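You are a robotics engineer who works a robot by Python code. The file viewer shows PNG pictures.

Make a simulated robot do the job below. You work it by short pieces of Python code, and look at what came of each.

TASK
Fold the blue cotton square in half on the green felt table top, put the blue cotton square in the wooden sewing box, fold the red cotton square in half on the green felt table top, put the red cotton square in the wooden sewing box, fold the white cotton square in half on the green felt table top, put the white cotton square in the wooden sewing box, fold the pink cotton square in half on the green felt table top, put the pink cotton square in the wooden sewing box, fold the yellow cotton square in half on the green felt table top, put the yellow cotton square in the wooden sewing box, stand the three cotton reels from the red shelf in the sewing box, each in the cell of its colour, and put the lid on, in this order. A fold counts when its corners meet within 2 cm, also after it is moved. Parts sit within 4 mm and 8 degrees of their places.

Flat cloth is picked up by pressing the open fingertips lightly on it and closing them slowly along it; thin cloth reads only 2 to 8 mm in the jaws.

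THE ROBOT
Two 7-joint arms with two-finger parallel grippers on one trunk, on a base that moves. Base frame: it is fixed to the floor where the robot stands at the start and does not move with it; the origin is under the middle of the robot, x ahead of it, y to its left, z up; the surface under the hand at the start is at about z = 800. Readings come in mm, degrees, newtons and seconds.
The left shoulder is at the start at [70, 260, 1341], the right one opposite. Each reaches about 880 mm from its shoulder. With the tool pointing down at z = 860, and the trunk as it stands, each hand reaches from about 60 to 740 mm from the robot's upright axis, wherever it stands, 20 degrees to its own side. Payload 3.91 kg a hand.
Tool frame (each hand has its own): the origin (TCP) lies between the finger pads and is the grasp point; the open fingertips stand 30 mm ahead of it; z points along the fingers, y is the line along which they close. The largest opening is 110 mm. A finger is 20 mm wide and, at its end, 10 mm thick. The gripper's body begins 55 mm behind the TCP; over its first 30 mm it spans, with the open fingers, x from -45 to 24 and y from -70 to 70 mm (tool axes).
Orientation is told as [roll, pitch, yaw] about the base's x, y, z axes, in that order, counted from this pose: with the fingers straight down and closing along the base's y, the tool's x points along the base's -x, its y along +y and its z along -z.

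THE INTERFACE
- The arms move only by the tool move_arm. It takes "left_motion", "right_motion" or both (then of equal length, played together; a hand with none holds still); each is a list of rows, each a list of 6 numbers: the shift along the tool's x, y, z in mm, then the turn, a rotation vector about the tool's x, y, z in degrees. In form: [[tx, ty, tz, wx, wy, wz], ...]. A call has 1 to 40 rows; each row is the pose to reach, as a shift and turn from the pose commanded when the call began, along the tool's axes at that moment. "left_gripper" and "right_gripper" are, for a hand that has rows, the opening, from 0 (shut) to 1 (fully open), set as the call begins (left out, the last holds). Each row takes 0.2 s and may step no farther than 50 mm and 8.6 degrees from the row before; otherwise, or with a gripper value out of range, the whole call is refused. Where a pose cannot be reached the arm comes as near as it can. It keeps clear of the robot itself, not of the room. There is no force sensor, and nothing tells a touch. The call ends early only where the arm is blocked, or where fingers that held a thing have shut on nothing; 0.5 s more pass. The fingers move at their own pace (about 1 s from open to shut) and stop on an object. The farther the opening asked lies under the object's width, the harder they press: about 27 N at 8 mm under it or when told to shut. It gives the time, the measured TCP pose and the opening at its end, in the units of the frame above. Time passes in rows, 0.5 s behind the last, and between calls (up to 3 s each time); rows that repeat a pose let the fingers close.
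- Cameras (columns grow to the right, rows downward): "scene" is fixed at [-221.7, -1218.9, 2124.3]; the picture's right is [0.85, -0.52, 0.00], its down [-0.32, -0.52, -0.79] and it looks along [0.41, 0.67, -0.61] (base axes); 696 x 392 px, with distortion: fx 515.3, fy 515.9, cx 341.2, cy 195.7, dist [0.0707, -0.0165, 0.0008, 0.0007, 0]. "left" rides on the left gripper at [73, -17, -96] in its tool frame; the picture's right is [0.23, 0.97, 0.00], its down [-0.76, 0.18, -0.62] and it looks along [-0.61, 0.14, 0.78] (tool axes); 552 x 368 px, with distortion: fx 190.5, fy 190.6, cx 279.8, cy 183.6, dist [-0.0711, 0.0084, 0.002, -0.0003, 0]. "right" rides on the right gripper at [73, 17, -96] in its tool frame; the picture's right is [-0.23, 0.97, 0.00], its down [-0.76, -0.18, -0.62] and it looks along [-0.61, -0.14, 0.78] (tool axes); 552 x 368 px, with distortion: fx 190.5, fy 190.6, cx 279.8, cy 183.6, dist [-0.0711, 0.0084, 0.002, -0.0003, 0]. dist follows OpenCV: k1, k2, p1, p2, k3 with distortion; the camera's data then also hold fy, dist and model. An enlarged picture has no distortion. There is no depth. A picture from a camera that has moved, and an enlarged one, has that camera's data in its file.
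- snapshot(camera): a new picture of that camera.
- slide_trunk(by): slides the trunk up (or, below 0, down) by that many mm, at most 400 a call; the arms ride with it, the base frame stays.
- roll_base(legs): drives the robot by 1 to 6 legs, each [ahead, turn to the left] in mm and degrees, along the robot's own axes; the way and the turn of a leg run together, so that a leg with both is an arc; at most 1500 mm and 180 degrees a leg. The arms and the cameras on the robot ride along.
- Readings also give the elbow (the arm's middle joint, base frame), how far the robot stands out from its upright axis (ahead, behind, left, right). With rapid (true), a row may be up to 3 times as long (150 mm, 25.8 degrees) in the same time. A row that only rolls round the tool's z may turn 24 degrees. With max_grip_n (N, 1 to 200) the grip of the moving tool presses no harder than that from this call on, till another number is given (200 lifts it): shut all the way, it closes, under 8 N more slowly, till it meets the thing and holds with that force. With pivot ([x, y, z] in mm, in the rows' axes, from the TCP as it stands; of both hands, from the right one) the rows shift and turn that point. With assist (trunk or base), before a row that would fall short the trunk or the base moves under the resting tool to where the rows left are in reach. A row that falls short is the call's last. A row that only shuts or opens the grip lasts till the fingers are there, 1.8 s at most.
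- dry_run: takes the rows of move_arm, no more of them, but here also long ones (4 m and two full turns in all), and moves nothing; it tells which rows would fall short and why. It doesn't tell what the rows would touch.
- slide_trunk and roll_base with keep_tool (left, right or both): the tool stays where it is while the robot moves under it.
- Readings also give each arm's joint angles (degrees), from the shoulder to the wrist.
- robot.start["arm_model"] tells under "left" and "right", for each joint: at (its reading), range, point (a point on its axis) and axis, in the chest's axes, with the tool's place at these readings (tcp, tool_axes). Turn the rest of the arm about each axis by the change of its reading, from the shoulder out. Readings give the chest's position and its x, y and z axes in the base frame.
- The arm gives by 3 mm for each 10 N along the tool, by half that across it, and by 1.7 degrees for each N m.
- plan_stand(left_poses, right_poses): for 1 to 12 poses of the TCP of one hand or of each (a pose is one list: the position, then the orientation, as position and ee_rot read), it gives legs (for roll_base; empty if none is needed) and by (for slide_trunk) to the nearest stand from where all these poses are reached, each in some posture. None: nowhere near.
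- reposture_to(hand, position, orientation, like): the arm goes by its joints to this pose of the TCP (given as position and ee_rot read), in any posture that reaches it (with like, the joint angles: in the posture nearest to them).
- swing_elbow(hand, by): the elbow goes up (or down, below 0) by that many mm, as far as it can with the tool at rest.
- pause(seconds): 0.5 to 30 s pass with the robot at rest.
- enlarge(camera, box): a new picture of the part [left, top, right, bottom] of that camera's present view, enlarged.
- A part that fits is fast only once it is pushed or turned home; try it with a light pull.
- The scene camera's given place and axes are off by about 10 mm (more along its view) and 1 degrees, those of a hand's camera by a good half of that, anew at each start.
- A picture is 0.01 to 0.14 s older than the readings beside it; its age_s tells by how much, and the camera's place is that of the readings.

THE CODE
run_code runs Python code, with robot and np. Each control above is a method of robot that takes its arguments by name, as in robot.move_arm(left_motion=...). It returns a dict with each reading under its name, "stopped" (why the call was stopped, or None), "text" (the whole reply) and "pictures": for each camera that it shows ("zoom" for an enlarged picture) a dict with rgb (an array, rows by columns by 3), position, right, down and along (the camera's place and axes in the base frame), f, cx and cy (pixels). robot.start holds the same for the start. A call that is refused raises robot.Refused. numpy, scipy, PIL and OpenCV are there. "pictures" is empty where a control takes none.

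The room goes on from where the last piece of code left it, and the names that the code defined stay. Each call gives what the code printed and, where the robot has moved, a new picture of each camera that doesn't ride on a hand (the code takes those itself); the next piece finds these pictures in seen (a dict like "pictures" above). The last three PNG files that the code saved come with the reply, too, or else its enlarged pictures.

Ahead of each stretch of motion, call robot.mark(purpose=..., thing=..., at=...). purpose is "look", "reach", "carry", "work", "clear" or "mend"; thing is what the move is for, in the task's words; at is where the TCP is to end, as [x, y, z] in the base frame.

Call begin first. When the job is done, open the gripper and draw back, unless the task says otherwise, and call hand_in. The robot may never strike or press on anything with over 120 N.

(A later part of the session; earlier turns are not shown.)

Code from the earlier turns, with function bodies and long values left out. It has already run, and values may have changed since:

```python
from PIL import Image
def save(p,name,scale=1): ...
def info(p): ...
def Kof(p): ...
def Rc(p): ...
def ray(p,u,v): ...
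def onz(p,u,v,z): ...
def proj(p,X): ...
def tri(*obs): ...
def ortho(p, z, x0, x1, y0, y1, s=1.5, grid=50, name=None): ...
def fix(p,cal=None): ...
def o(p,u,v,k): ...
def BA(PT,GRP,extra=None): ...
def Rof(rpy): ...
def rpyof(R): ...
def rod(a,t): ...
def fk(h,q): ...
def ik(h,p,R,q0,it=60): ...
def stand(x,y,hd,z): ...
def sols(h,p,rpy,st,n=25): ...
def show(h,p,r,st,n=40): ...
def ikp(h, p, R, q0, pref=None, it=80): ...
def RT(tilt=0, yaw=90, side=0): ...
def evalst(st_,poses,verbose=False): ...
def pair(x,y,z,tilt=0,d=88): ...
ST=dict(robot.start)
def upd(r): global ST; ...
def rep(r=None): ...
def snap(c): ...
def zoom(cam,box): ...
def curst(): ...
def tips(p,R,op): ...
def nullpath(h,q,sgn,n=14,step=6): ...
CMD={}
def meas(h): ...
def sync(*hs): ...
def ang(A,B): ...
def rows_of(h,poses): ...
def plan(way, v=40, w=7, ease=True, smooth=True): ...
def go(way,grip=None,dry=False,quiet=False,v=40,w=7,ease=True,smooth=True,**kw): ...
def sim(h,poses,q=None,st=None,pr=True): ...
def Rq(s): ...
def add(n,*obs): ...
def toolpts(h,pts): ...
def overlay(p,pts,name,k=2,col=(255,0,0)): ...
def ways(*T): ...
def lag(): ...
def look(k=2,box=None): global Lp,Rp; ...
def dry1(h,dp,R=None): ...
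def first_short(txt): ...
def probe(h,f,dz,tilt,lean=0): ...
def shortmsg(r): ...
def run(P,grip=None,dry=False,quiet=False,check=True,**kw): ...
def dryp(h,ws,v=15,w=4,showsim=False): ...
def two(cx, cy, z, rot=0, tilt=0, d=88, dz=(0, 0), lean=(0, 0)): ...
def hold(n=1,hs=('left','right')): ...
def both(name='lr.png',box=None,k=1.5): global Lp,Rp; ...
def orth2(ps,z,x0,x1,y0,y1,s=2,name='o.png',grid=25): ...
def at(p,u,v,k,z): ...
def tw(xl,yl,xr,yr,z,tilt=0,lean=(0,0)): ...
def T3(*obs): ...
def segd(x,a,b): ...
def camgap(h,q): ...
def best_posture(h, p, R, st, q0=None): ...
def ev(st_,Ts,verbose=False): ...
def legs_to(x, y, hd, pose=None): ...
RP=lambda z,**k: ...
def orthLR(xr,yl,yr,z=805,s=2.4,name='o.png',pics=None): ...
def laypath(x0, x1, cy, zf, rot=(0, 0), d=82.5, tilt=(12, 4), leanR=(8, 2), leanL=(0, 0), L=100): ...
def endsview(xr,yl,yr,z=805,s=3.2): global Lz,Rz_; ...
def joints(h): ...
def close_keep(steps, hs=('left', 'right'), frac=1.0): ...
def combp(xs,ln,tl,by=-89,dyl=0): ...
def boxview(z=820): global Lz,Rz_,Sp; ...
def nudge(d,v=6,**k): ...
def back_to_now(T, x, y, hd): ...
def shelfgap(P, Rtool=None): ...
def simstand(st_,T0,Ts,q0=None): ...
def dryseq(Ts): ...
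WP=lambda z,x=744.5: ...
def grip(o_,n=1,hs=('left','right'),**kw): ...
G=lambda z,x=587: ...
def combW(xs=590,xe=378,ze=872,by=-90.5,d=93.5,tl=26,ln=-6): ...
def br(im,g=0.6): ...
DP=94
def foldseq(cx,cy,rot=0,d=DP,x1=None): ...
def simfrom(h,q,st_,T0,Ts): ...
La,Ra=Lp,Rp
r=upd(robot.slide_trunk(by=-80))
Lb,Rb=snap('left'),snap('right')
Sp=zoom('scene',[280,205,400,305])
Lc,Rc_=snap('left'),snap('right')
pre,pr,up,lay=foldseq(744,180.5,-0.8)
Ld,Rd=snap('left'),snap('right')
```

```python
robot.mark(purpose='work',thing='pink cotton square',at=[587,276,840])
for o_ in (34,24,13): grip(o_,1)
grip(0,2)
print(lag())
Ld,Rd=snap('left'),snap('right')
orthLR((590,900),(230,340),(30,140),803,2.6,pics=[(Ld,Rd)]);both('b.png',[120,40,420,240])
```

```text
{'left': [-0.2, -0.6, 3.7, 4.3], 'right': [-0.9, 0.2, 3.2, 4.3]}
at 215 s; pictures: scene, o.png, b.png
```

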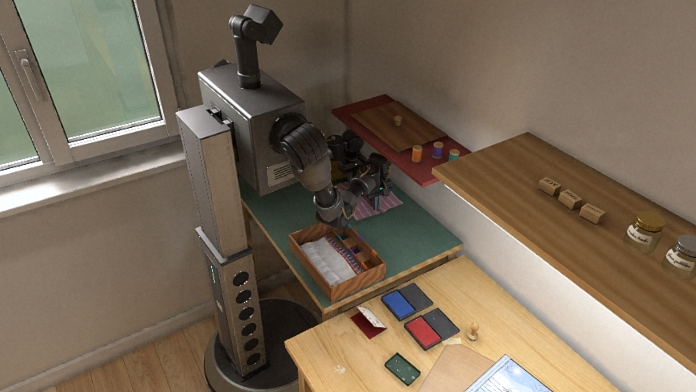

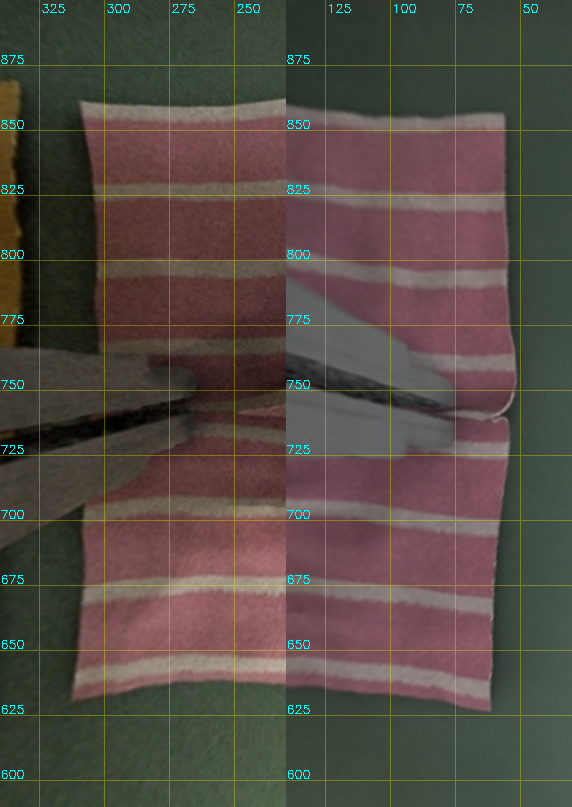

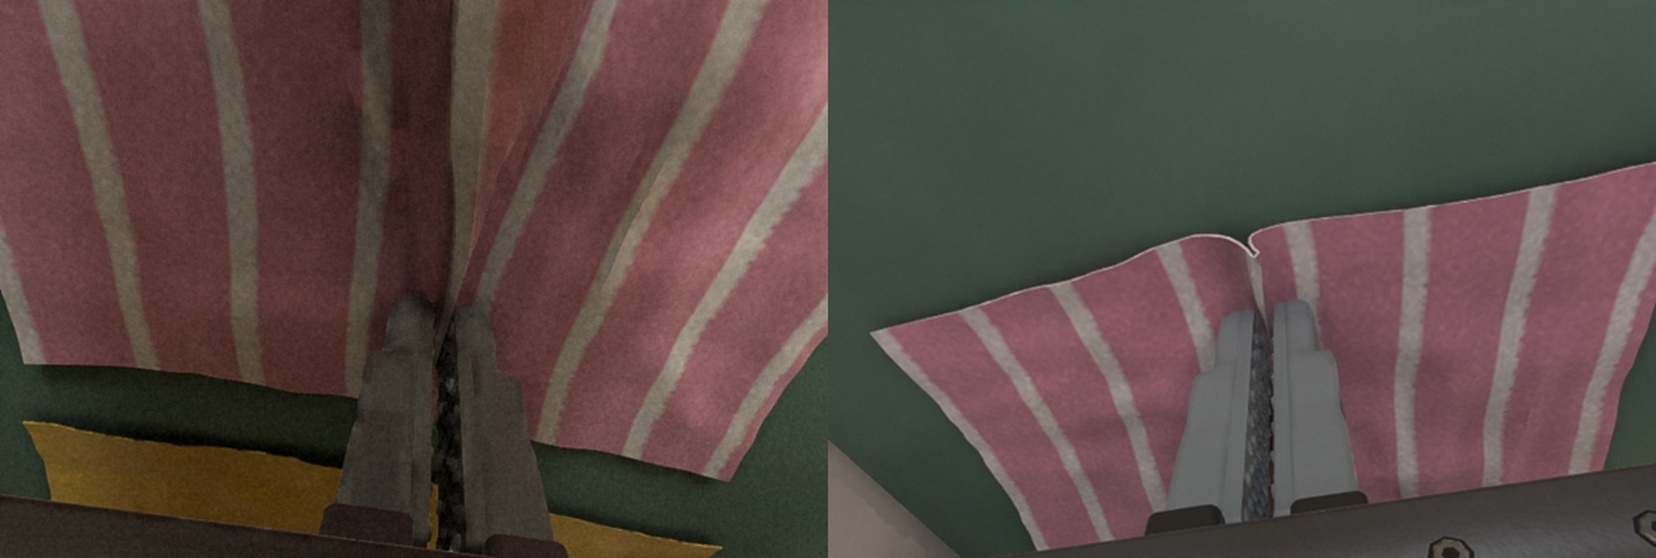

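```python
go(ways(*up),v=20,w=5)
both('b.png');Sp=zoom('scene',[310,150,430,250]);save(Sp,'a.png',1.3)
```

```text
t 217.5 stopped None base [238.4, 128.6, 4.3] chest [241.3, 131.8, 1344.6]
  left [714.8, 274.9, 953.5] [-36.8, 0.1, 89.3] open 2.0 q [ 24.  22. -62. 118.  25. -90. 126.] elb [445.0, 526.0, 1021.0]
  right [712.0, 87.2, 953.6] [-36.8, 0.0, 89.1] open 2.0 q [ 30.  19. -66. 117.  -1. -99. -17.] elb [527.0, -205.1, 1031.0]
at 218 s; pictures: scene, b.png, a.png
```

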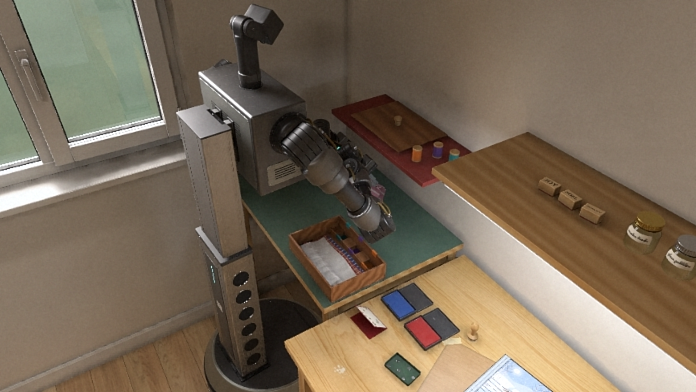

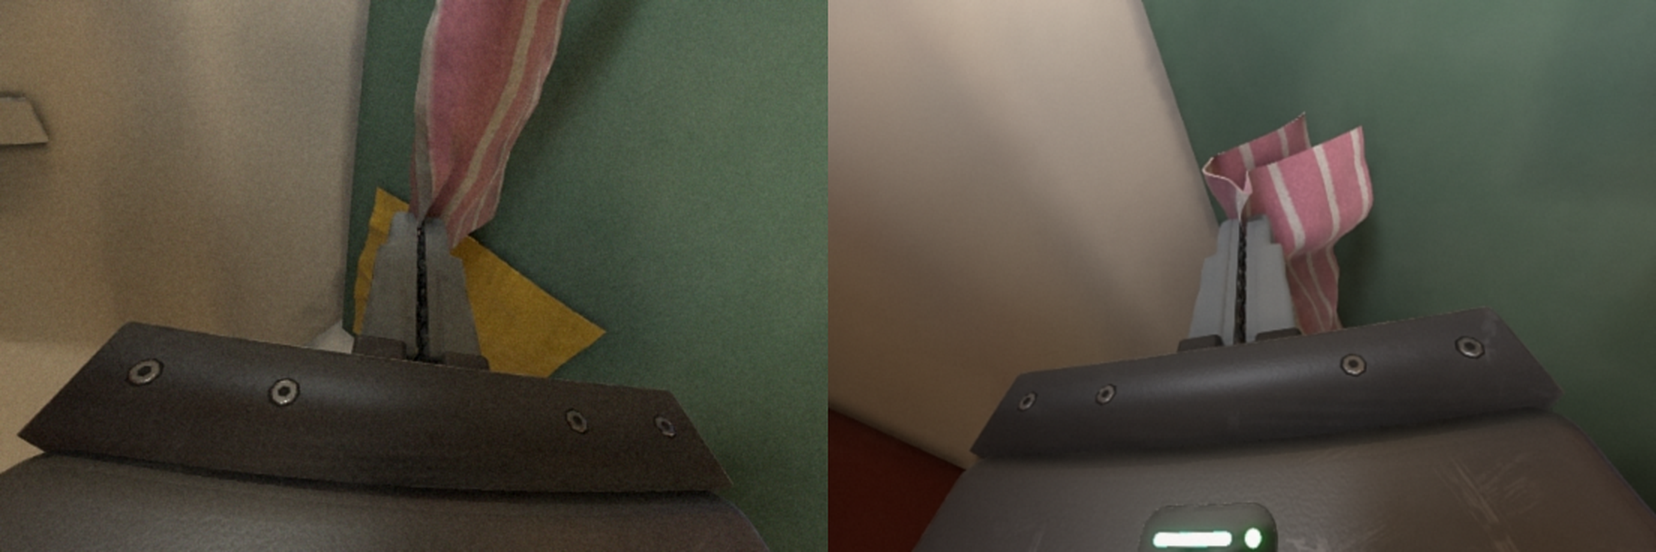

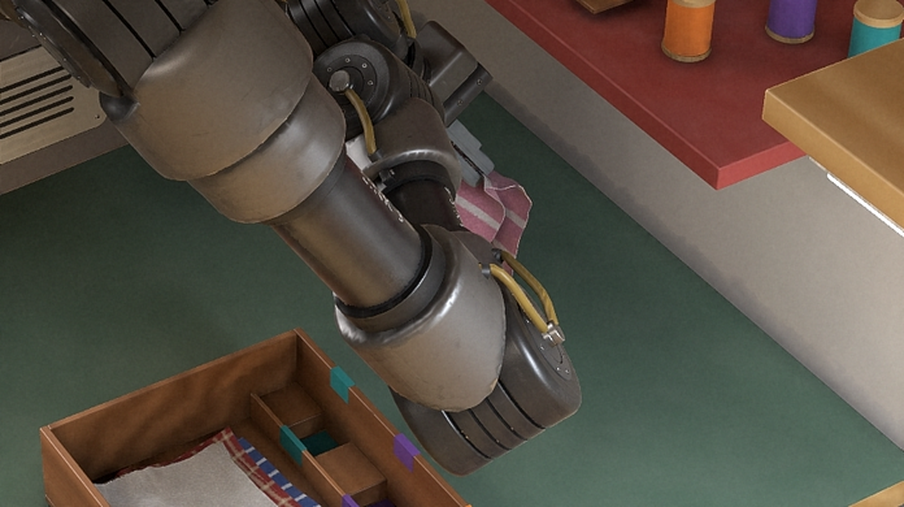

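```python
for z in (802,812,822):
    print(z,at(Rp,1305-828,113,1.5,z).round(0),at(Rp,1362-828,127,1.5,z).round(0),at(Rp,1374-828,200,1.5,z).round(0),at(Lp,495,218,1.5,z).round(0),at(Lp,545,70,1.5,z).round(0))
both('b.png',[200,0,440,180],1.3)
```

```text
802 [760.  59. 802.] [717.  72. 802.] [708. 128. 802.] [734. 305. 802.] [740. 195. 802.]
812 [755.  57. 812.] [713.  69. 812.] [705. 123. 812.] [731. 300. 812.] [737. 195. 812.]
822 [749.  55. 822.] [710.  67. 822.] [702. 118. 822.] [729. 296. 822.] [735. 196. 822.]
at 219 s; pictures: b.png
```

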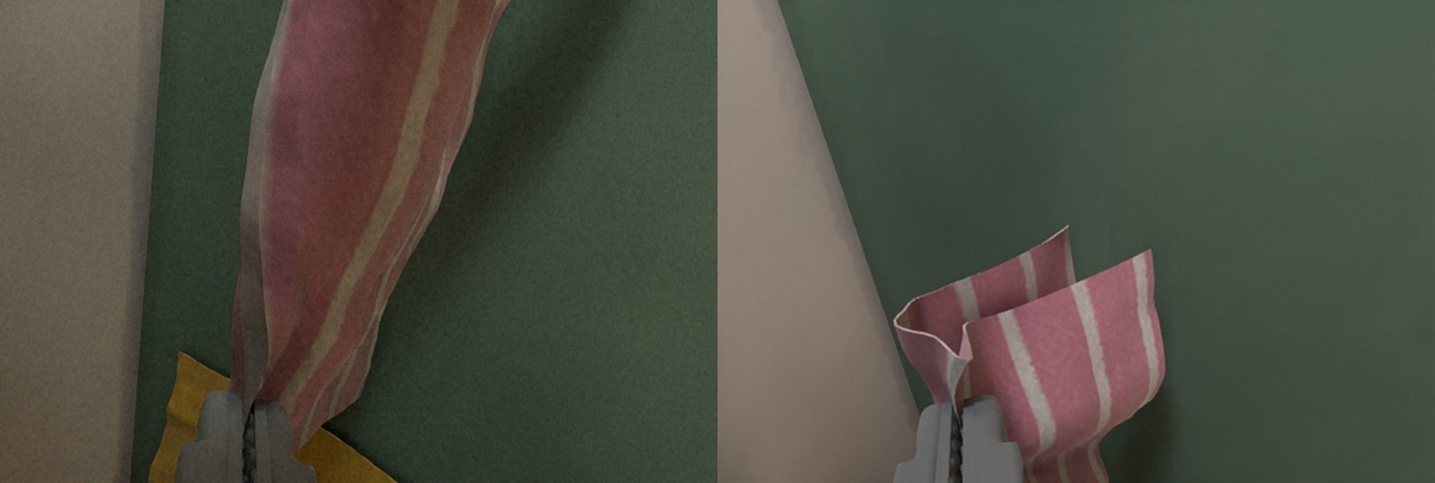

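```python
def layto(x0,x1,cy0,cy1,rot,d,t0=37,t1=6,lean=(0,0)):
    pts=[(0.14,124),(0.3,110),(0.46,91),(0.62,66),(0.78,38),(0.9,16),(1,9)]
    return [two(x0+(x1-x0)*s,cy0+(cy1-cy0)*min(1,s/0.25),831+hh,rot,t0+(t1-t0)*s,d,lean=lean) for s,hh in pts]
lay=layto(732,573,180.5,189,-0.8,DP)
if dryseq(lay):
    go(ways(*lay),v=20,w=5)
    endsview((540,740),(240,350),(40,150),805,3.2)
```

```text
DRY right hand would fall short: row 1, 2, 3, 4, 5, 6, 7 (row 1: the arm would meet the robot's body; short by 12.0 mm and 2.0 degrees; another posture of the arm reaches the last pose; with assist the robot looks for a place from which the rows are in reach)
left ymax elb,j5,j6 [520. 322. 284.] elb zmin 974.0 shelf gap 37 j5 25.0 33.0 end q [   2.   15.  -49.  115.   33. -103.  103.]
right ymax elb,j5,j6 [-150.   41.   96.] elb zmin 968.0 shelf gap 40 j5 0.0 9.0 end q [   3.    8.  -50.  111.    9. -104.  -43.]
at 219 s; pictures: scene
```

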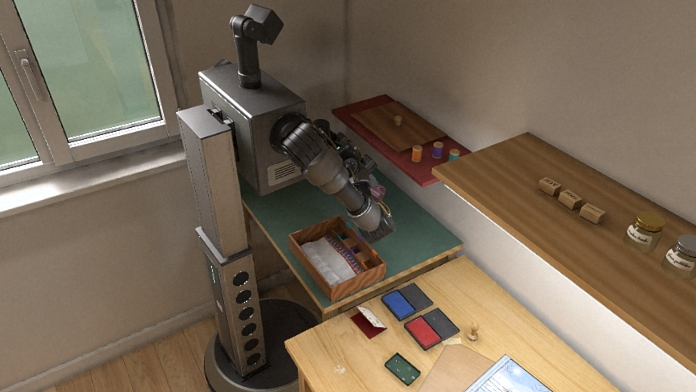

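```python
print(camgap('right',ST['right_joint angles']))
def layto(x0,x1,cy0,cy1,rot,d,t0=37,t1=6,lr=(0,0),ll=(0,0)):
    pts=[(0.14,124),(0.3,110),(0.46,91),(0.62,66),(0.78,38),(0.9,16),(1,9)]
    f=lambda a,s:a[0]+(a[1]-a[0])*s
    return [two(x0+(x1-x0)*s,cy0+(cy1-cy0)*min(1,s/0.25),831+hh,rot,f((t0,t1),s),d,lean=(f(ll,s),f(lr,s))) for s,hh in pts]
for lr,t0,cy1 in [((4,2),37,189),((7,3),37,189),((4,2),33,185),((7,5),34,187),((10,6),34,187)]:
    lay=layto(732,573,180.5,cy1,-0.8,DP,t0=t0,lr=lr)
    r=run(plan(ways(*lay),20,5),dry=True)
    P=plan(ways(*lay),20,5)['right'];print(lr,t0,[int(camgap('right',x[0])[0]) for x in sim('right',P,pr=False)])
```

```text
(np.float64(81.50915403620542), np.float64(81.51170082555507))
DRY: every row is in reach
(4, 2) 37 [82, 83, 82, 81, 82, 82, 83, 85, 87, 89, 89, 89]
DRY: every row is in reach
(7, 3) 37 [83, 89, 87, 86, 86, 86, 87, 88, 89, 91, 91, 90]
DRY: every row is in reach
(4, 2) 33 [82, 84, 83, 82, 82, 83, 84, 85, 87, 89, 89, 89]
DRY: every row is in reach
(7, 5) 34 [83, 88, 90, 88, 88, 88, 89, 91, 93, 95, 95, 95]
DRY: every row is in reach
(10, 6) 34 [84, 90, 97, 95, 93, 93, 93, 93, 94, 96, 97, 97, 97]
at 219 s; pictures: scene
```

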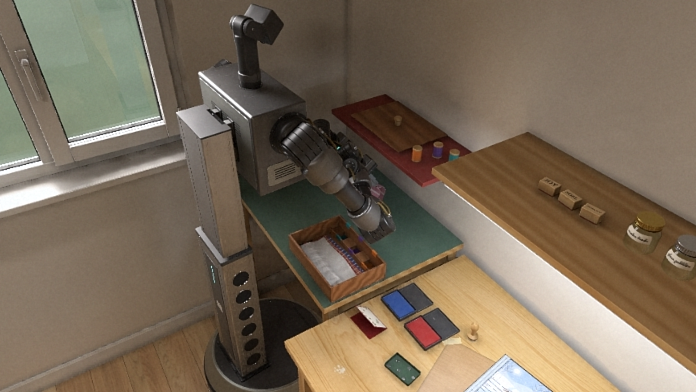

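```python
lay=layto(732,573,180.5,189,-0.8,DP,lr=(6,1))
robot.mark(purpose='work',thing='pink cotton square',at=[571,283,840])
go(ways(*lay),v=20,w=5)
endsview((540,740),(240,350),(40,150),805,3.2)
```

```text
t 222.1 stopped None base [238.4, 128.6, 4.3] chest [241.2, 131.9, 1344.7]
  left [571.0, 282.3, 840.4] [-5.9, 0.1, 89.1] open 2.0 q [   2.   14.  -48.  115.   31. -103.  104.] elb [319.0, 469.0, 973.0]
  right [568.1, 94.4, 839.6] [-6.2, -0.9, 89.1] open 2.0 q [   2.    8.  -50.  112.   11. -103.  -45.] elb [365.0, -152.0, 968.0]
at 222 s; pictures: scene, b.png, o.png
```

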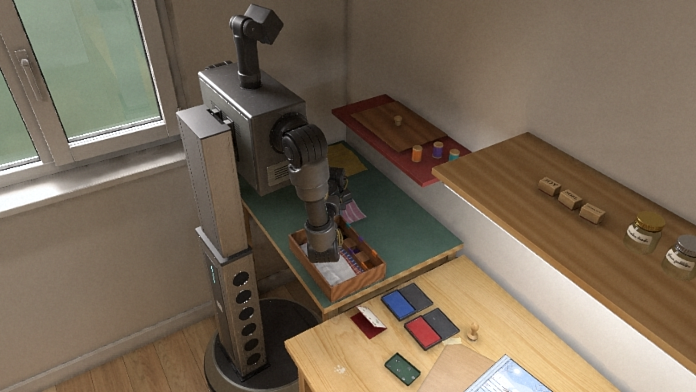

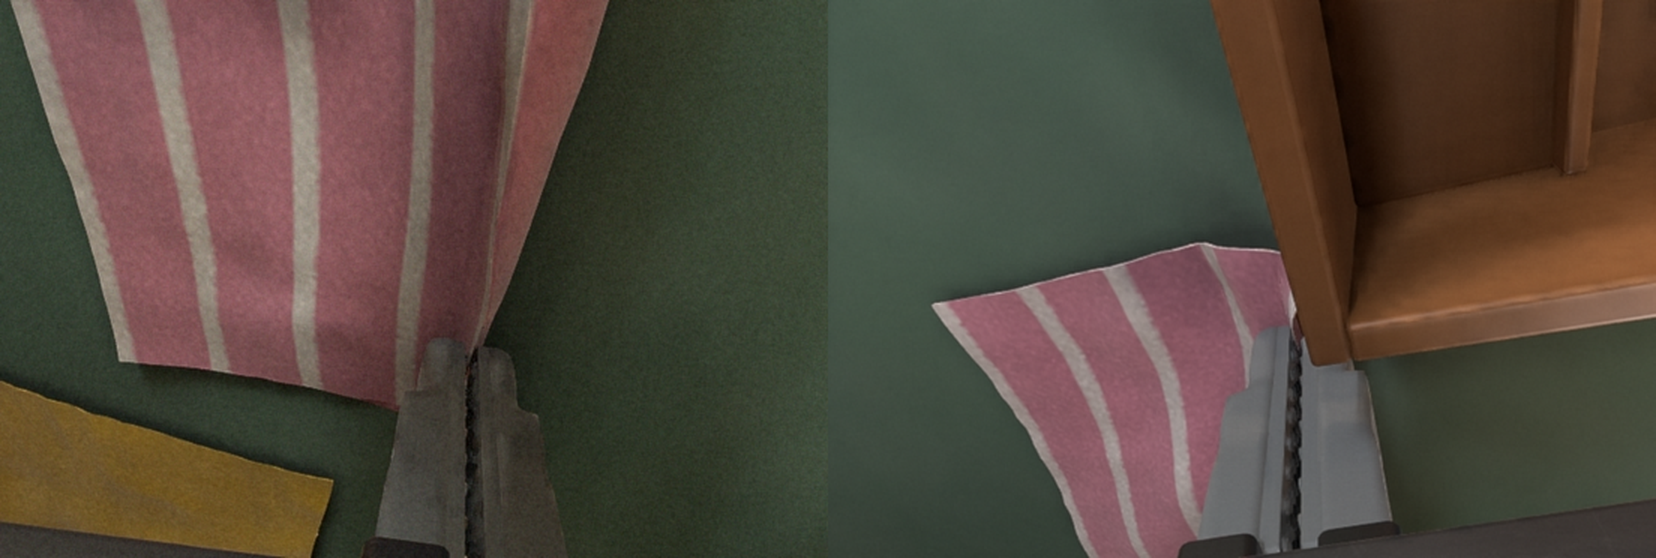

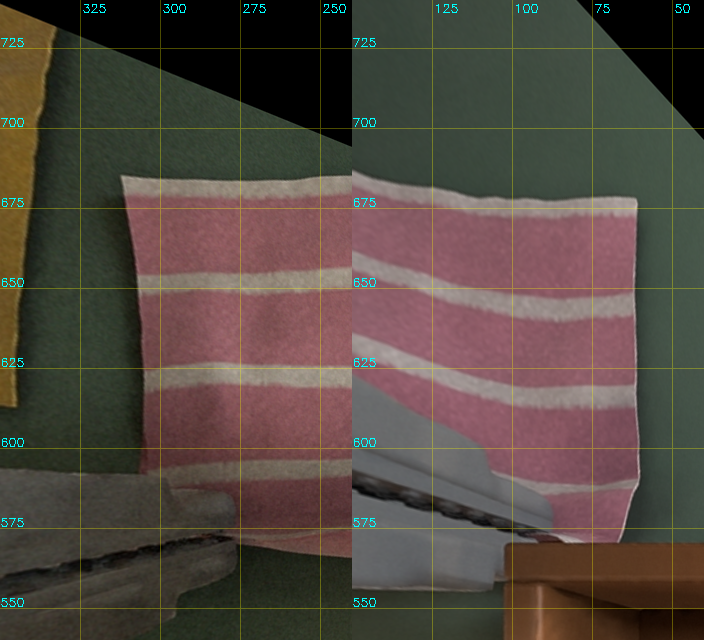

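```python
Sp=zoom('scene',[335,195,380,230]);save(Sp,'a.png',1.6)
a=zoom('right',[145,105,295,205]);b=zoom('left',[145,110,295,210])
Image.fromarray(np.hstack([br(b['rgb'],.6),br(a['rgb'],.6)])).resize((1656,558),Image.LANCZOS).save('b.png')
```

```text
at 222 s; pictures: a.png, b.png
```

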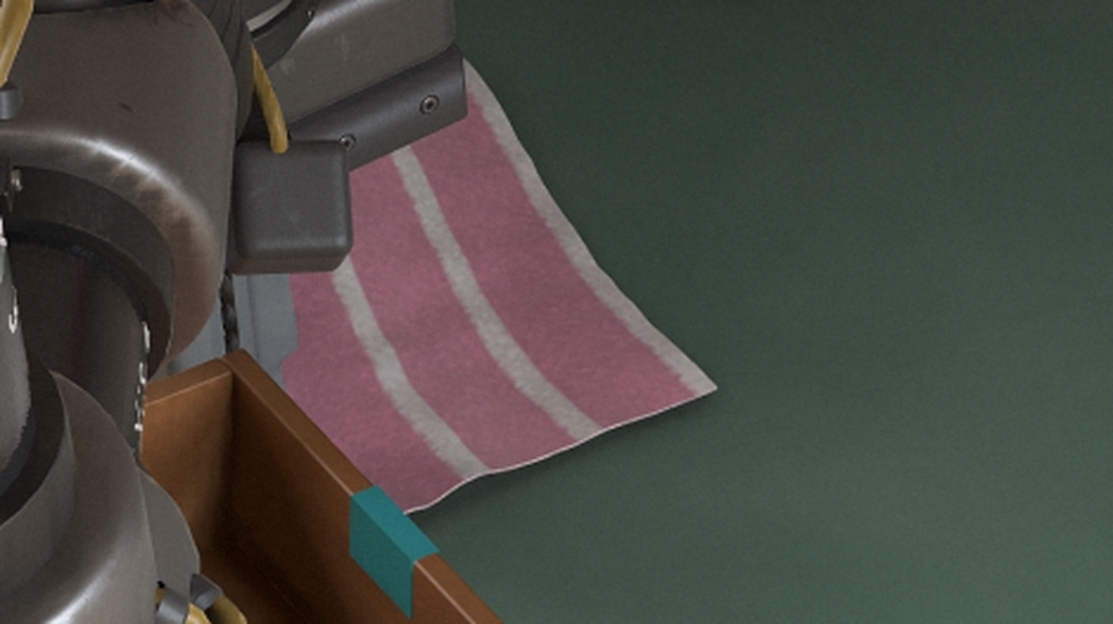

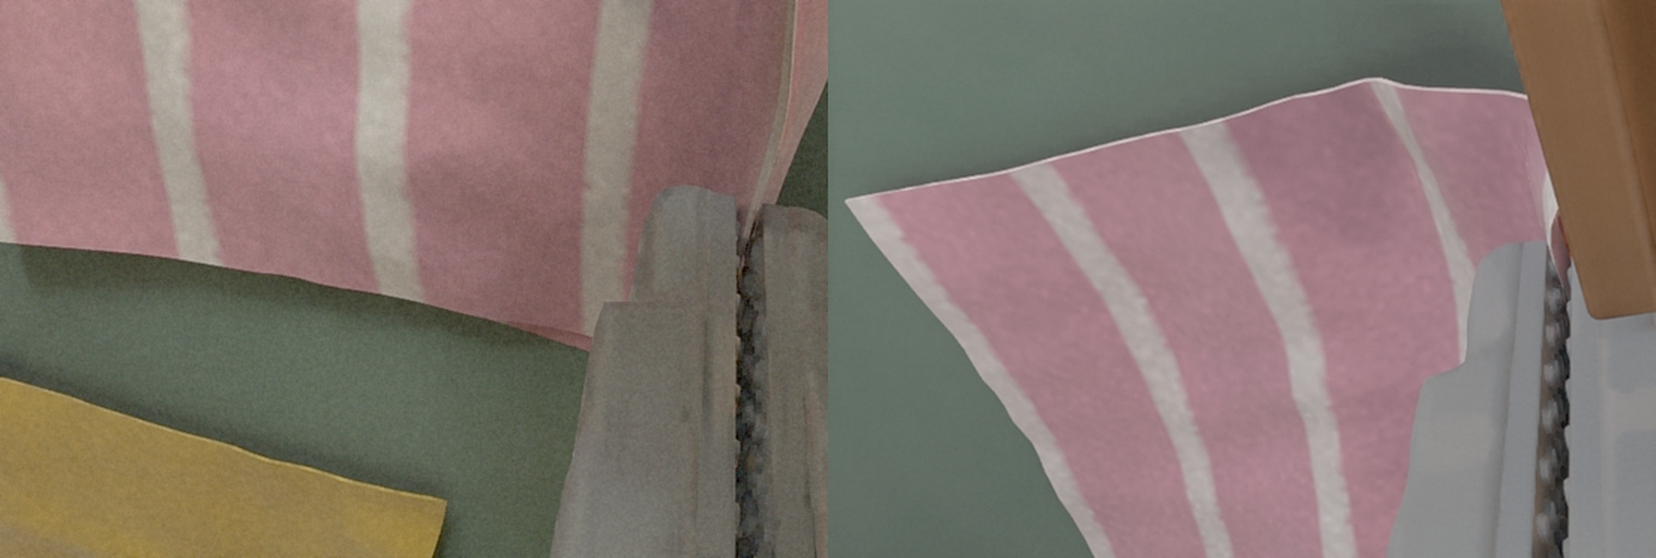

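```python
robot.mark(purpose='clear',thing='pink cotton square',at=[571,283,868])
grip(26,2)
go(ways(two(574,189,868,-0.8,6,DP,lean=(0,2))),v=14,w=4)
endsview((540,740),(240,350),(40,150),805,3.2);Sp=zoom('scene',[335,195,380,230]);save(Sp,'a.png',1.6)
```

```text
t 224.2 stopped None base [238.4, 128.6, 4.3] chest [241.1, 132.1, 1344.7]
  left [572.4, 283.3, 867.8] [-5.9, 0.0, 89.2] open 25.7 q [   4.   15.  -49.  119.   30. -108.  107.] elb [334.0, 478.0, 976.0]
  right [569.1, 93.7, 867.8] [-6.1, -1.7, 89.6] open 25.7 q [   3.    8.  -49.  116.   10. -108.  -46.] elb [368.0, -148.0, 968.0]
at 224 s; pictures: scene, b.png, o.png, a.png
```

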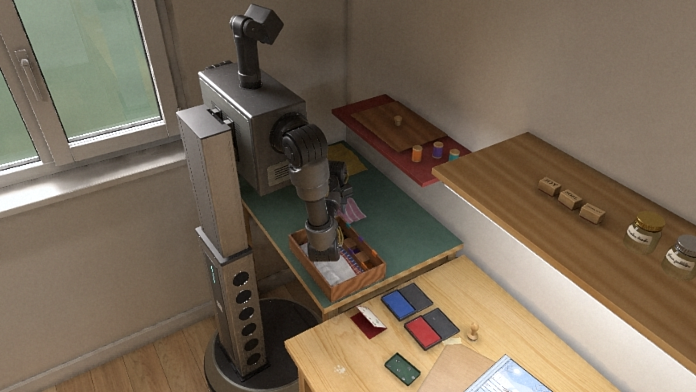

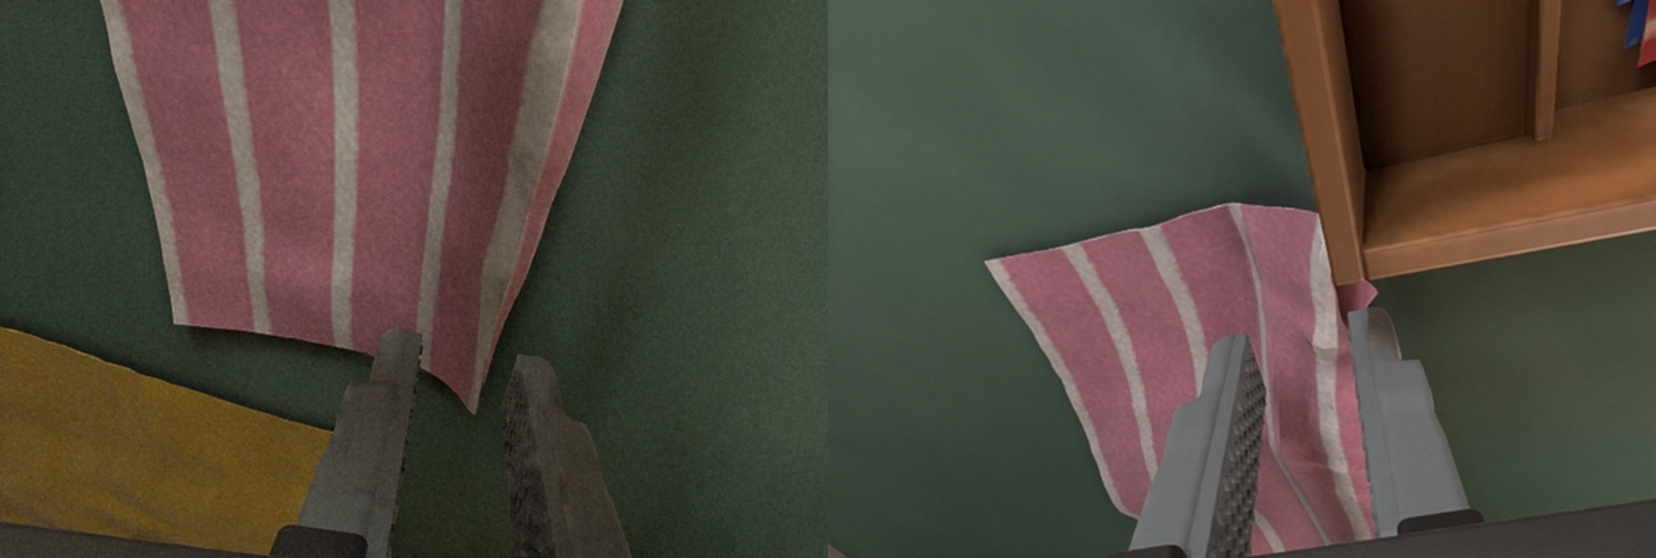

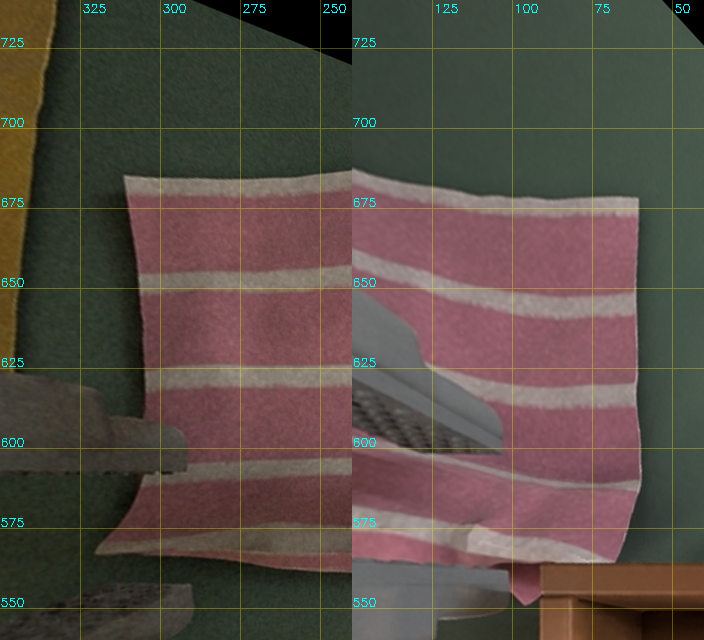

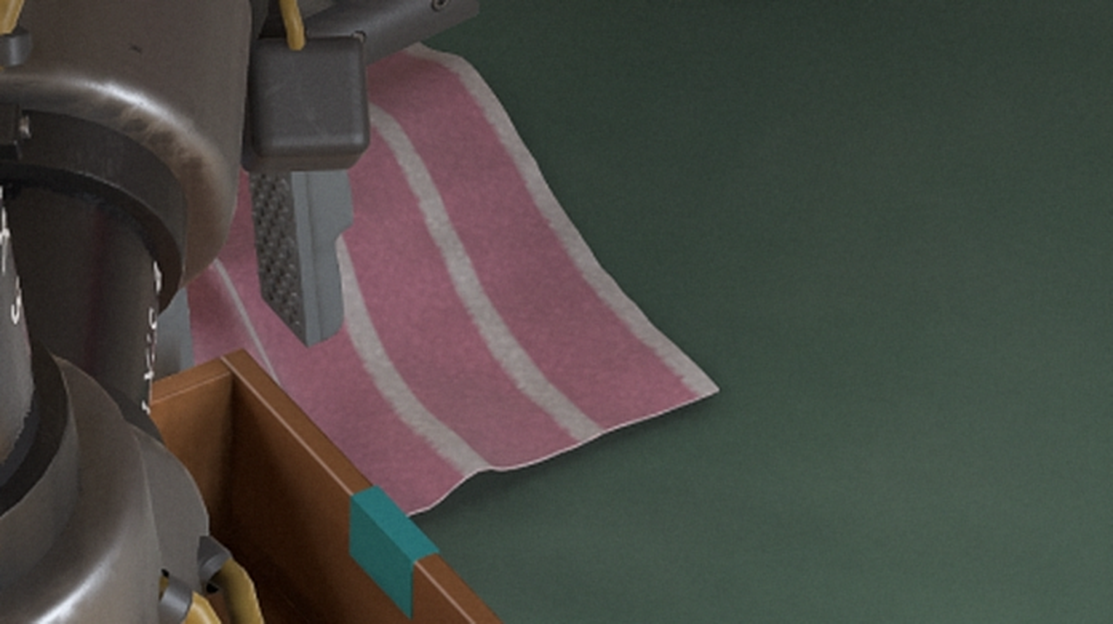

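```python
a=zoom('right',[240,80,345,150]);b=zoom('right',[230,110,350,230]);c=snap('left')
Image.fromarray(np.hstack([br(a['rgb'],.6)[:368],np.array(Image.fromarray(br(b['rgb'],.6)).resize((368,368))),br(c['rgb'],.7)])).resize((1840,460),Image.LANCZOS).save('b.png')
```

```text
at 224 s; pictures: b.png
```

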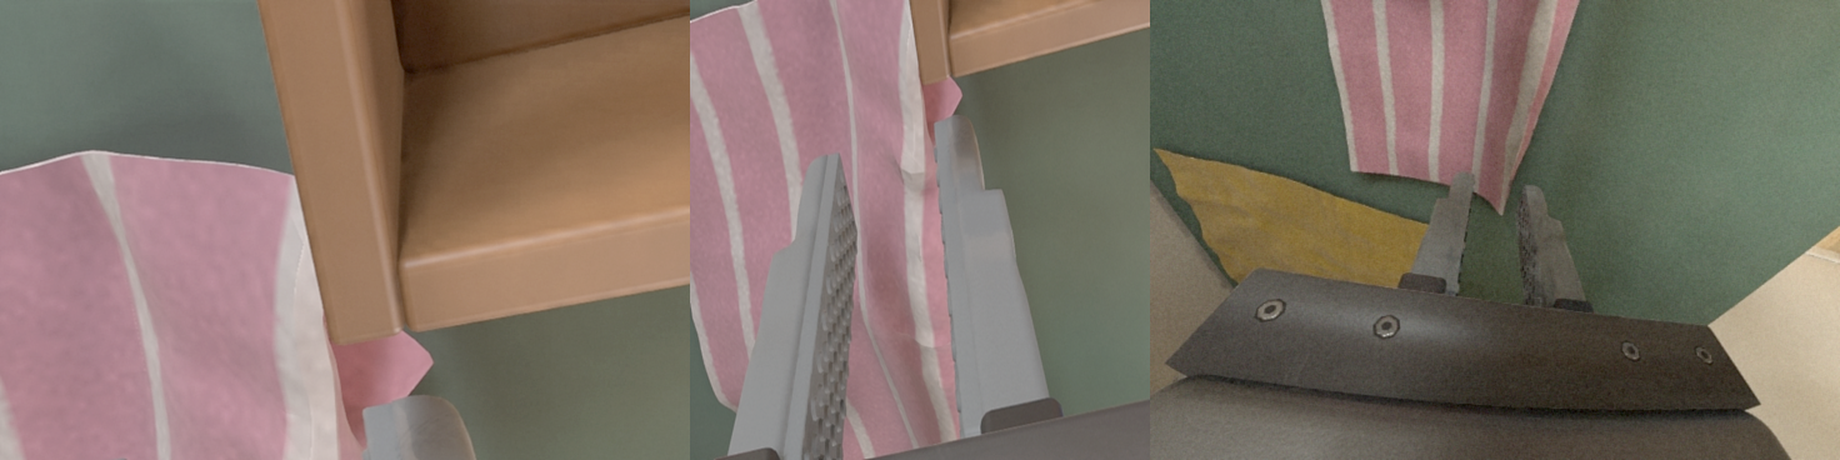

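```python
robot.mark(purpose='mend',thing='pink cotton square',at=[570,283,838])
T=two(570,189.5,838.5,-1.6,3,DP,lean=(0,1))
go(ways(T),grip={'left':29,'right':29},v=10,w=3)
endsview((540,740),(240,350),(40,150),812,3.2)
```

```text
t 225.5 stopped None base [238.4, 128.6, 4.3] chest [241.4, 132.0, 1344.7]
  left [571.0, 283.1, 837.8] [-3.0, 0.0, 88.6] open 28.9 q [   2.   13.  -46.  113.   32. -105.  101.] elb [321.0, 459.0, 971.0]
  right [565.5, 95.2, 838.0] [-3.0, -1.2, 88.7] open 28.9 q [   1.    6.  -47.  111.   11. -104.  -49.] elb [355.0, -137.0, 966.0]
at 226 s; pictures: scene, b.png, o.png
```

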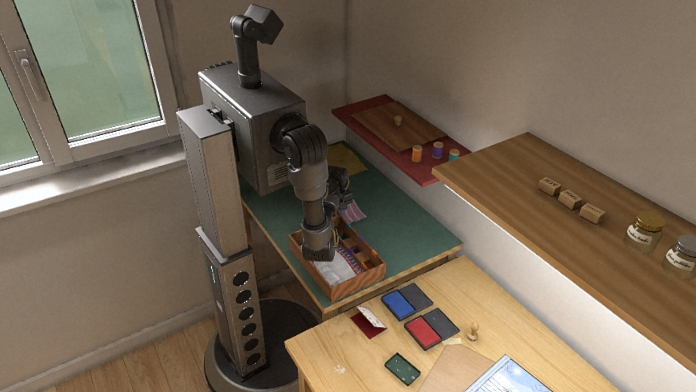

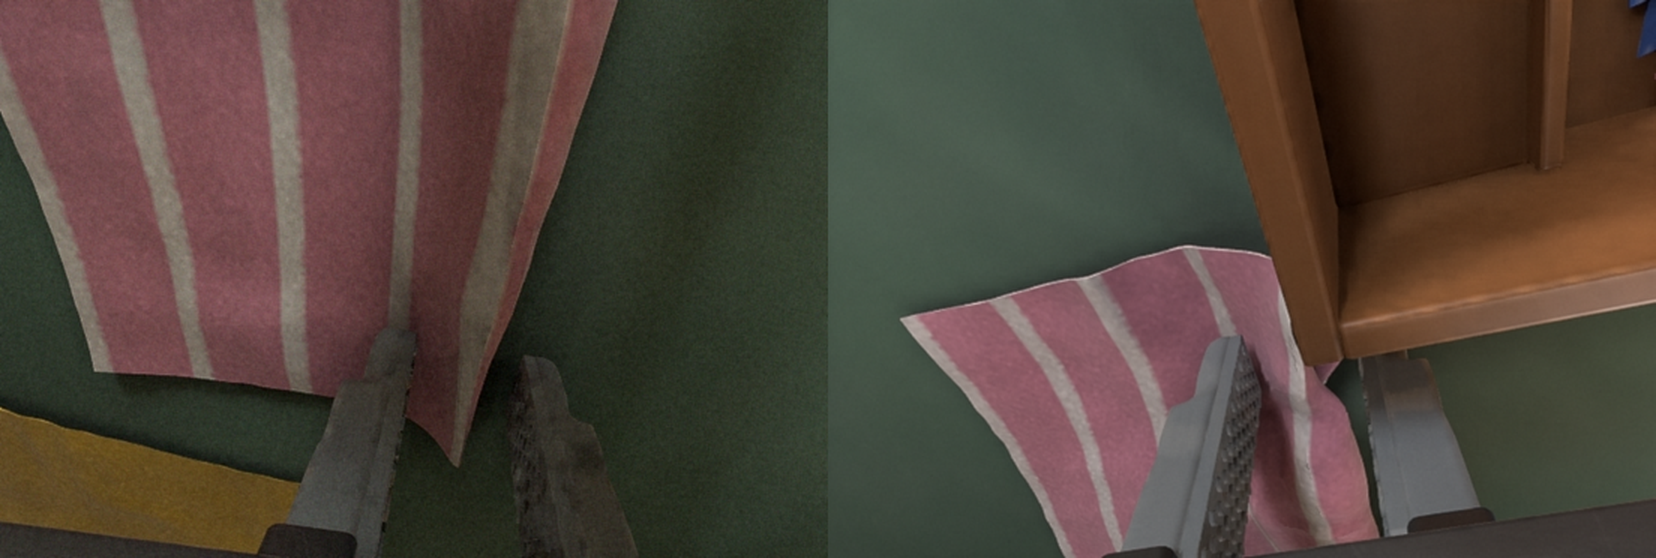

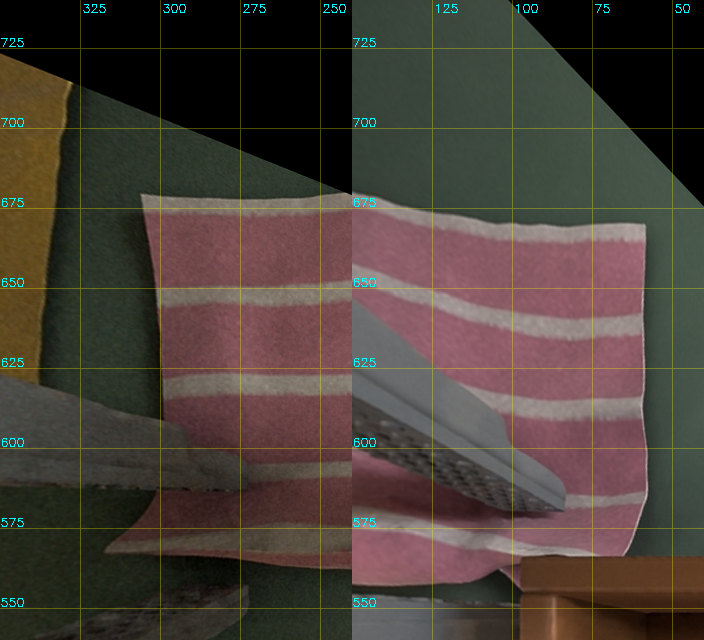

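```python
grip(16,1);grip(0,2);print(lag())
endsview((540,740),(240,350),(40,150),806,3.2)
up2=[two(574,189.5,870,-1.6,8,DP,lean=(0,2)),two(584,189.5,920,-1.2,17,DP,lean=(0,5)),two(596,189.5,965,-1,27,DP,lean=(0,8))]
print(dryseq(up2))
```

```text
{'left': [-0.1, -0.3, -0.7, 2.0], 'right': [0.0, -0.4, 1.0, 2.7]}
DRY right hand would fall short: row 2, 3 (row 2: the arm would meet the robot's body; short by 42.0 mm and 8.0 degrees; the last pose is in reach with the trunk moved by -50.0 mm; with assist the robot looks for a place from which the rows are in reach)
left ymax elb,j5,j6 [554. 345. 285.] elb zmin 975.0 shelf gap 103 j5 11.0 31.0 end q [  17.   27.  -64.  137.   11. -106.  143.]
right ymax elb,j5,j6 [-150.   39.   90.] elb zmin 968.0 shelf gap 108 j5 -3.0 11.0 end q [  15.   18.  -64.  134.   -3. -107.  -17.]
False
at 228 s; pictures: scene, b.png, o.png
```

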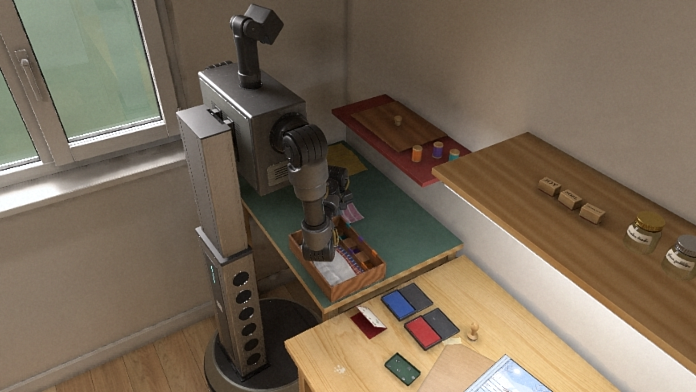

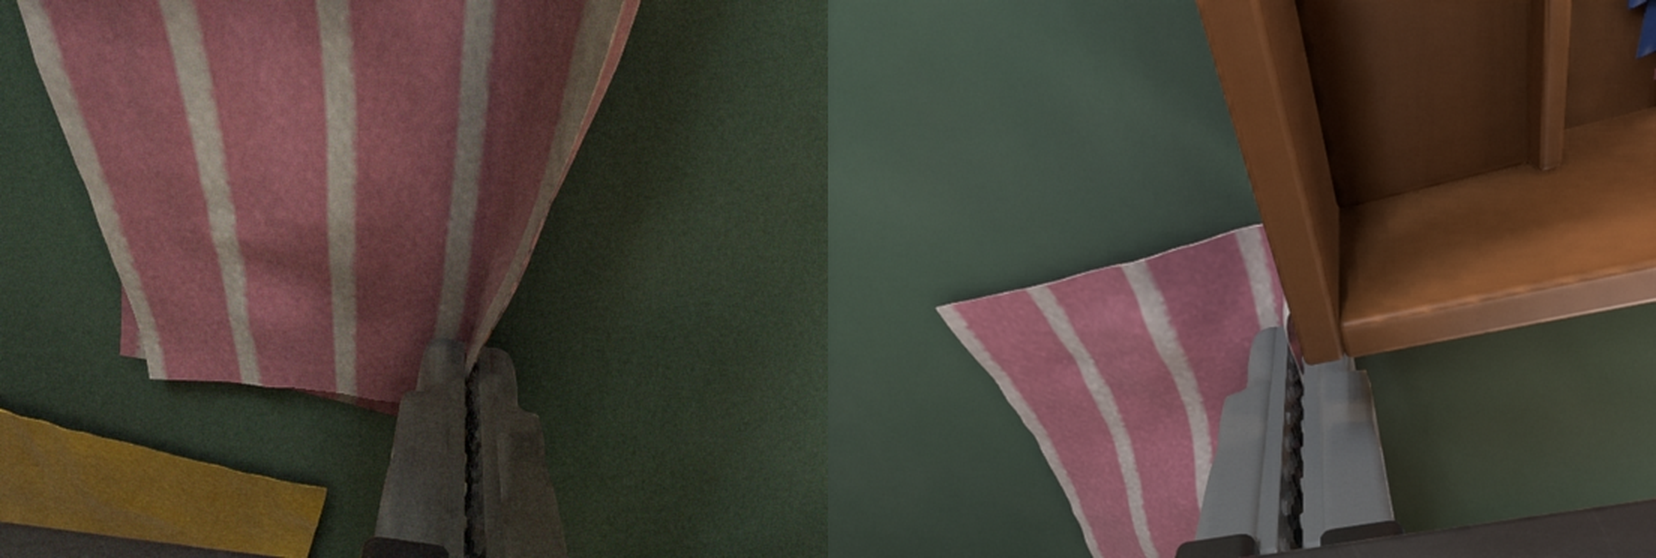

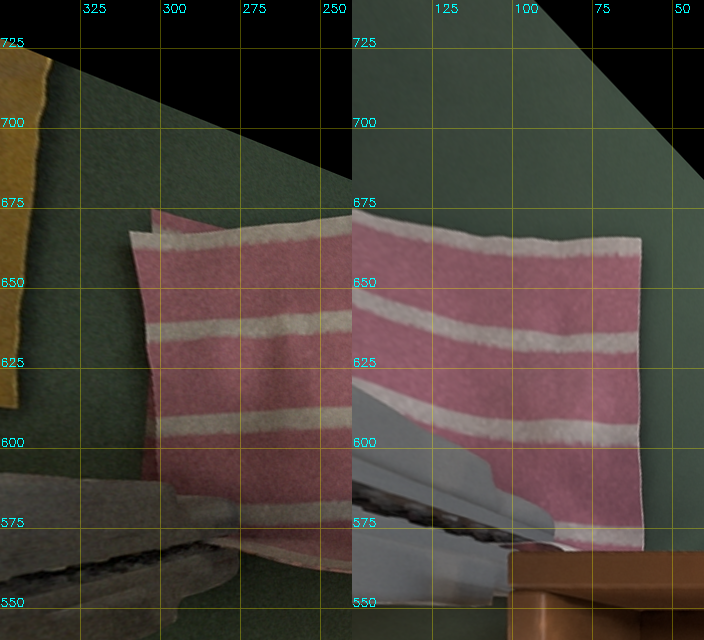

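```python
up2=[two(576,191,862,-1.6,8,DP,lean=(0,2)),two(592,194,890,-1.2,15,DP,lean=(0,4)),two(616,197,916,-1,22,DP,lean=(0,6))]
print(simfrom('left',ST['left_joint angles'],(241,132,4.3,1344.6),CMD,up2))
if dryseq(up2):
    go(ways(*up2),v=16,w=4)
    both('b.png',[130,20,430,220]);Sp=zoom('scene',[335,185,385,225]);save(Sp,'a.png',1.4)
```

```text
{'ok': True, 'j2': 12, 'j5': (23, 31), 'j6': -105, 'j7': 122, 'cam': 145, 'shelf': 99, 'ymax': [531, 334, 292], 'ez': 971, 'qe': array([  11.,   24.,  -58.,  127.,   23., -100.,  123.])}
DRY every row is in reach
left ymax elb,j5,j6 [532. 335. 292.] elb zmin 975.0 shelf gap 99 j5 23.0 31.0 end q [  11.   24.  -58.  127.   23. -100.  123.]
right ymax elb,j5,j6 [-152.   38.   91.] elb zmin 968.0 shelf gap 102 j5 4.0 10.0 end q [  12.   16.  -60.  123.    4. -101.  -28.]
t 229.6 stopped None base [238.4, 128.6, 4.3] chest [241.7, 132.3, 1344.5]
  left [606.6, 291.0, 913.2] [-22.1, -0.1, 89.1] open 2.0 q [  11.   24.  -58.  127.   22. -100.  124.] elb [368.0, 532.0, 998.0]
  right [603.0, 100.1, 913.5] [-22.0, -5.7, 91.3] open 2.7 q [  12.   16.  -61.  124.    5. -101.  -29.] elb [430.0, -194.0, 985.0]
at 230 s; pictures: scene, b.png, a.png
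```

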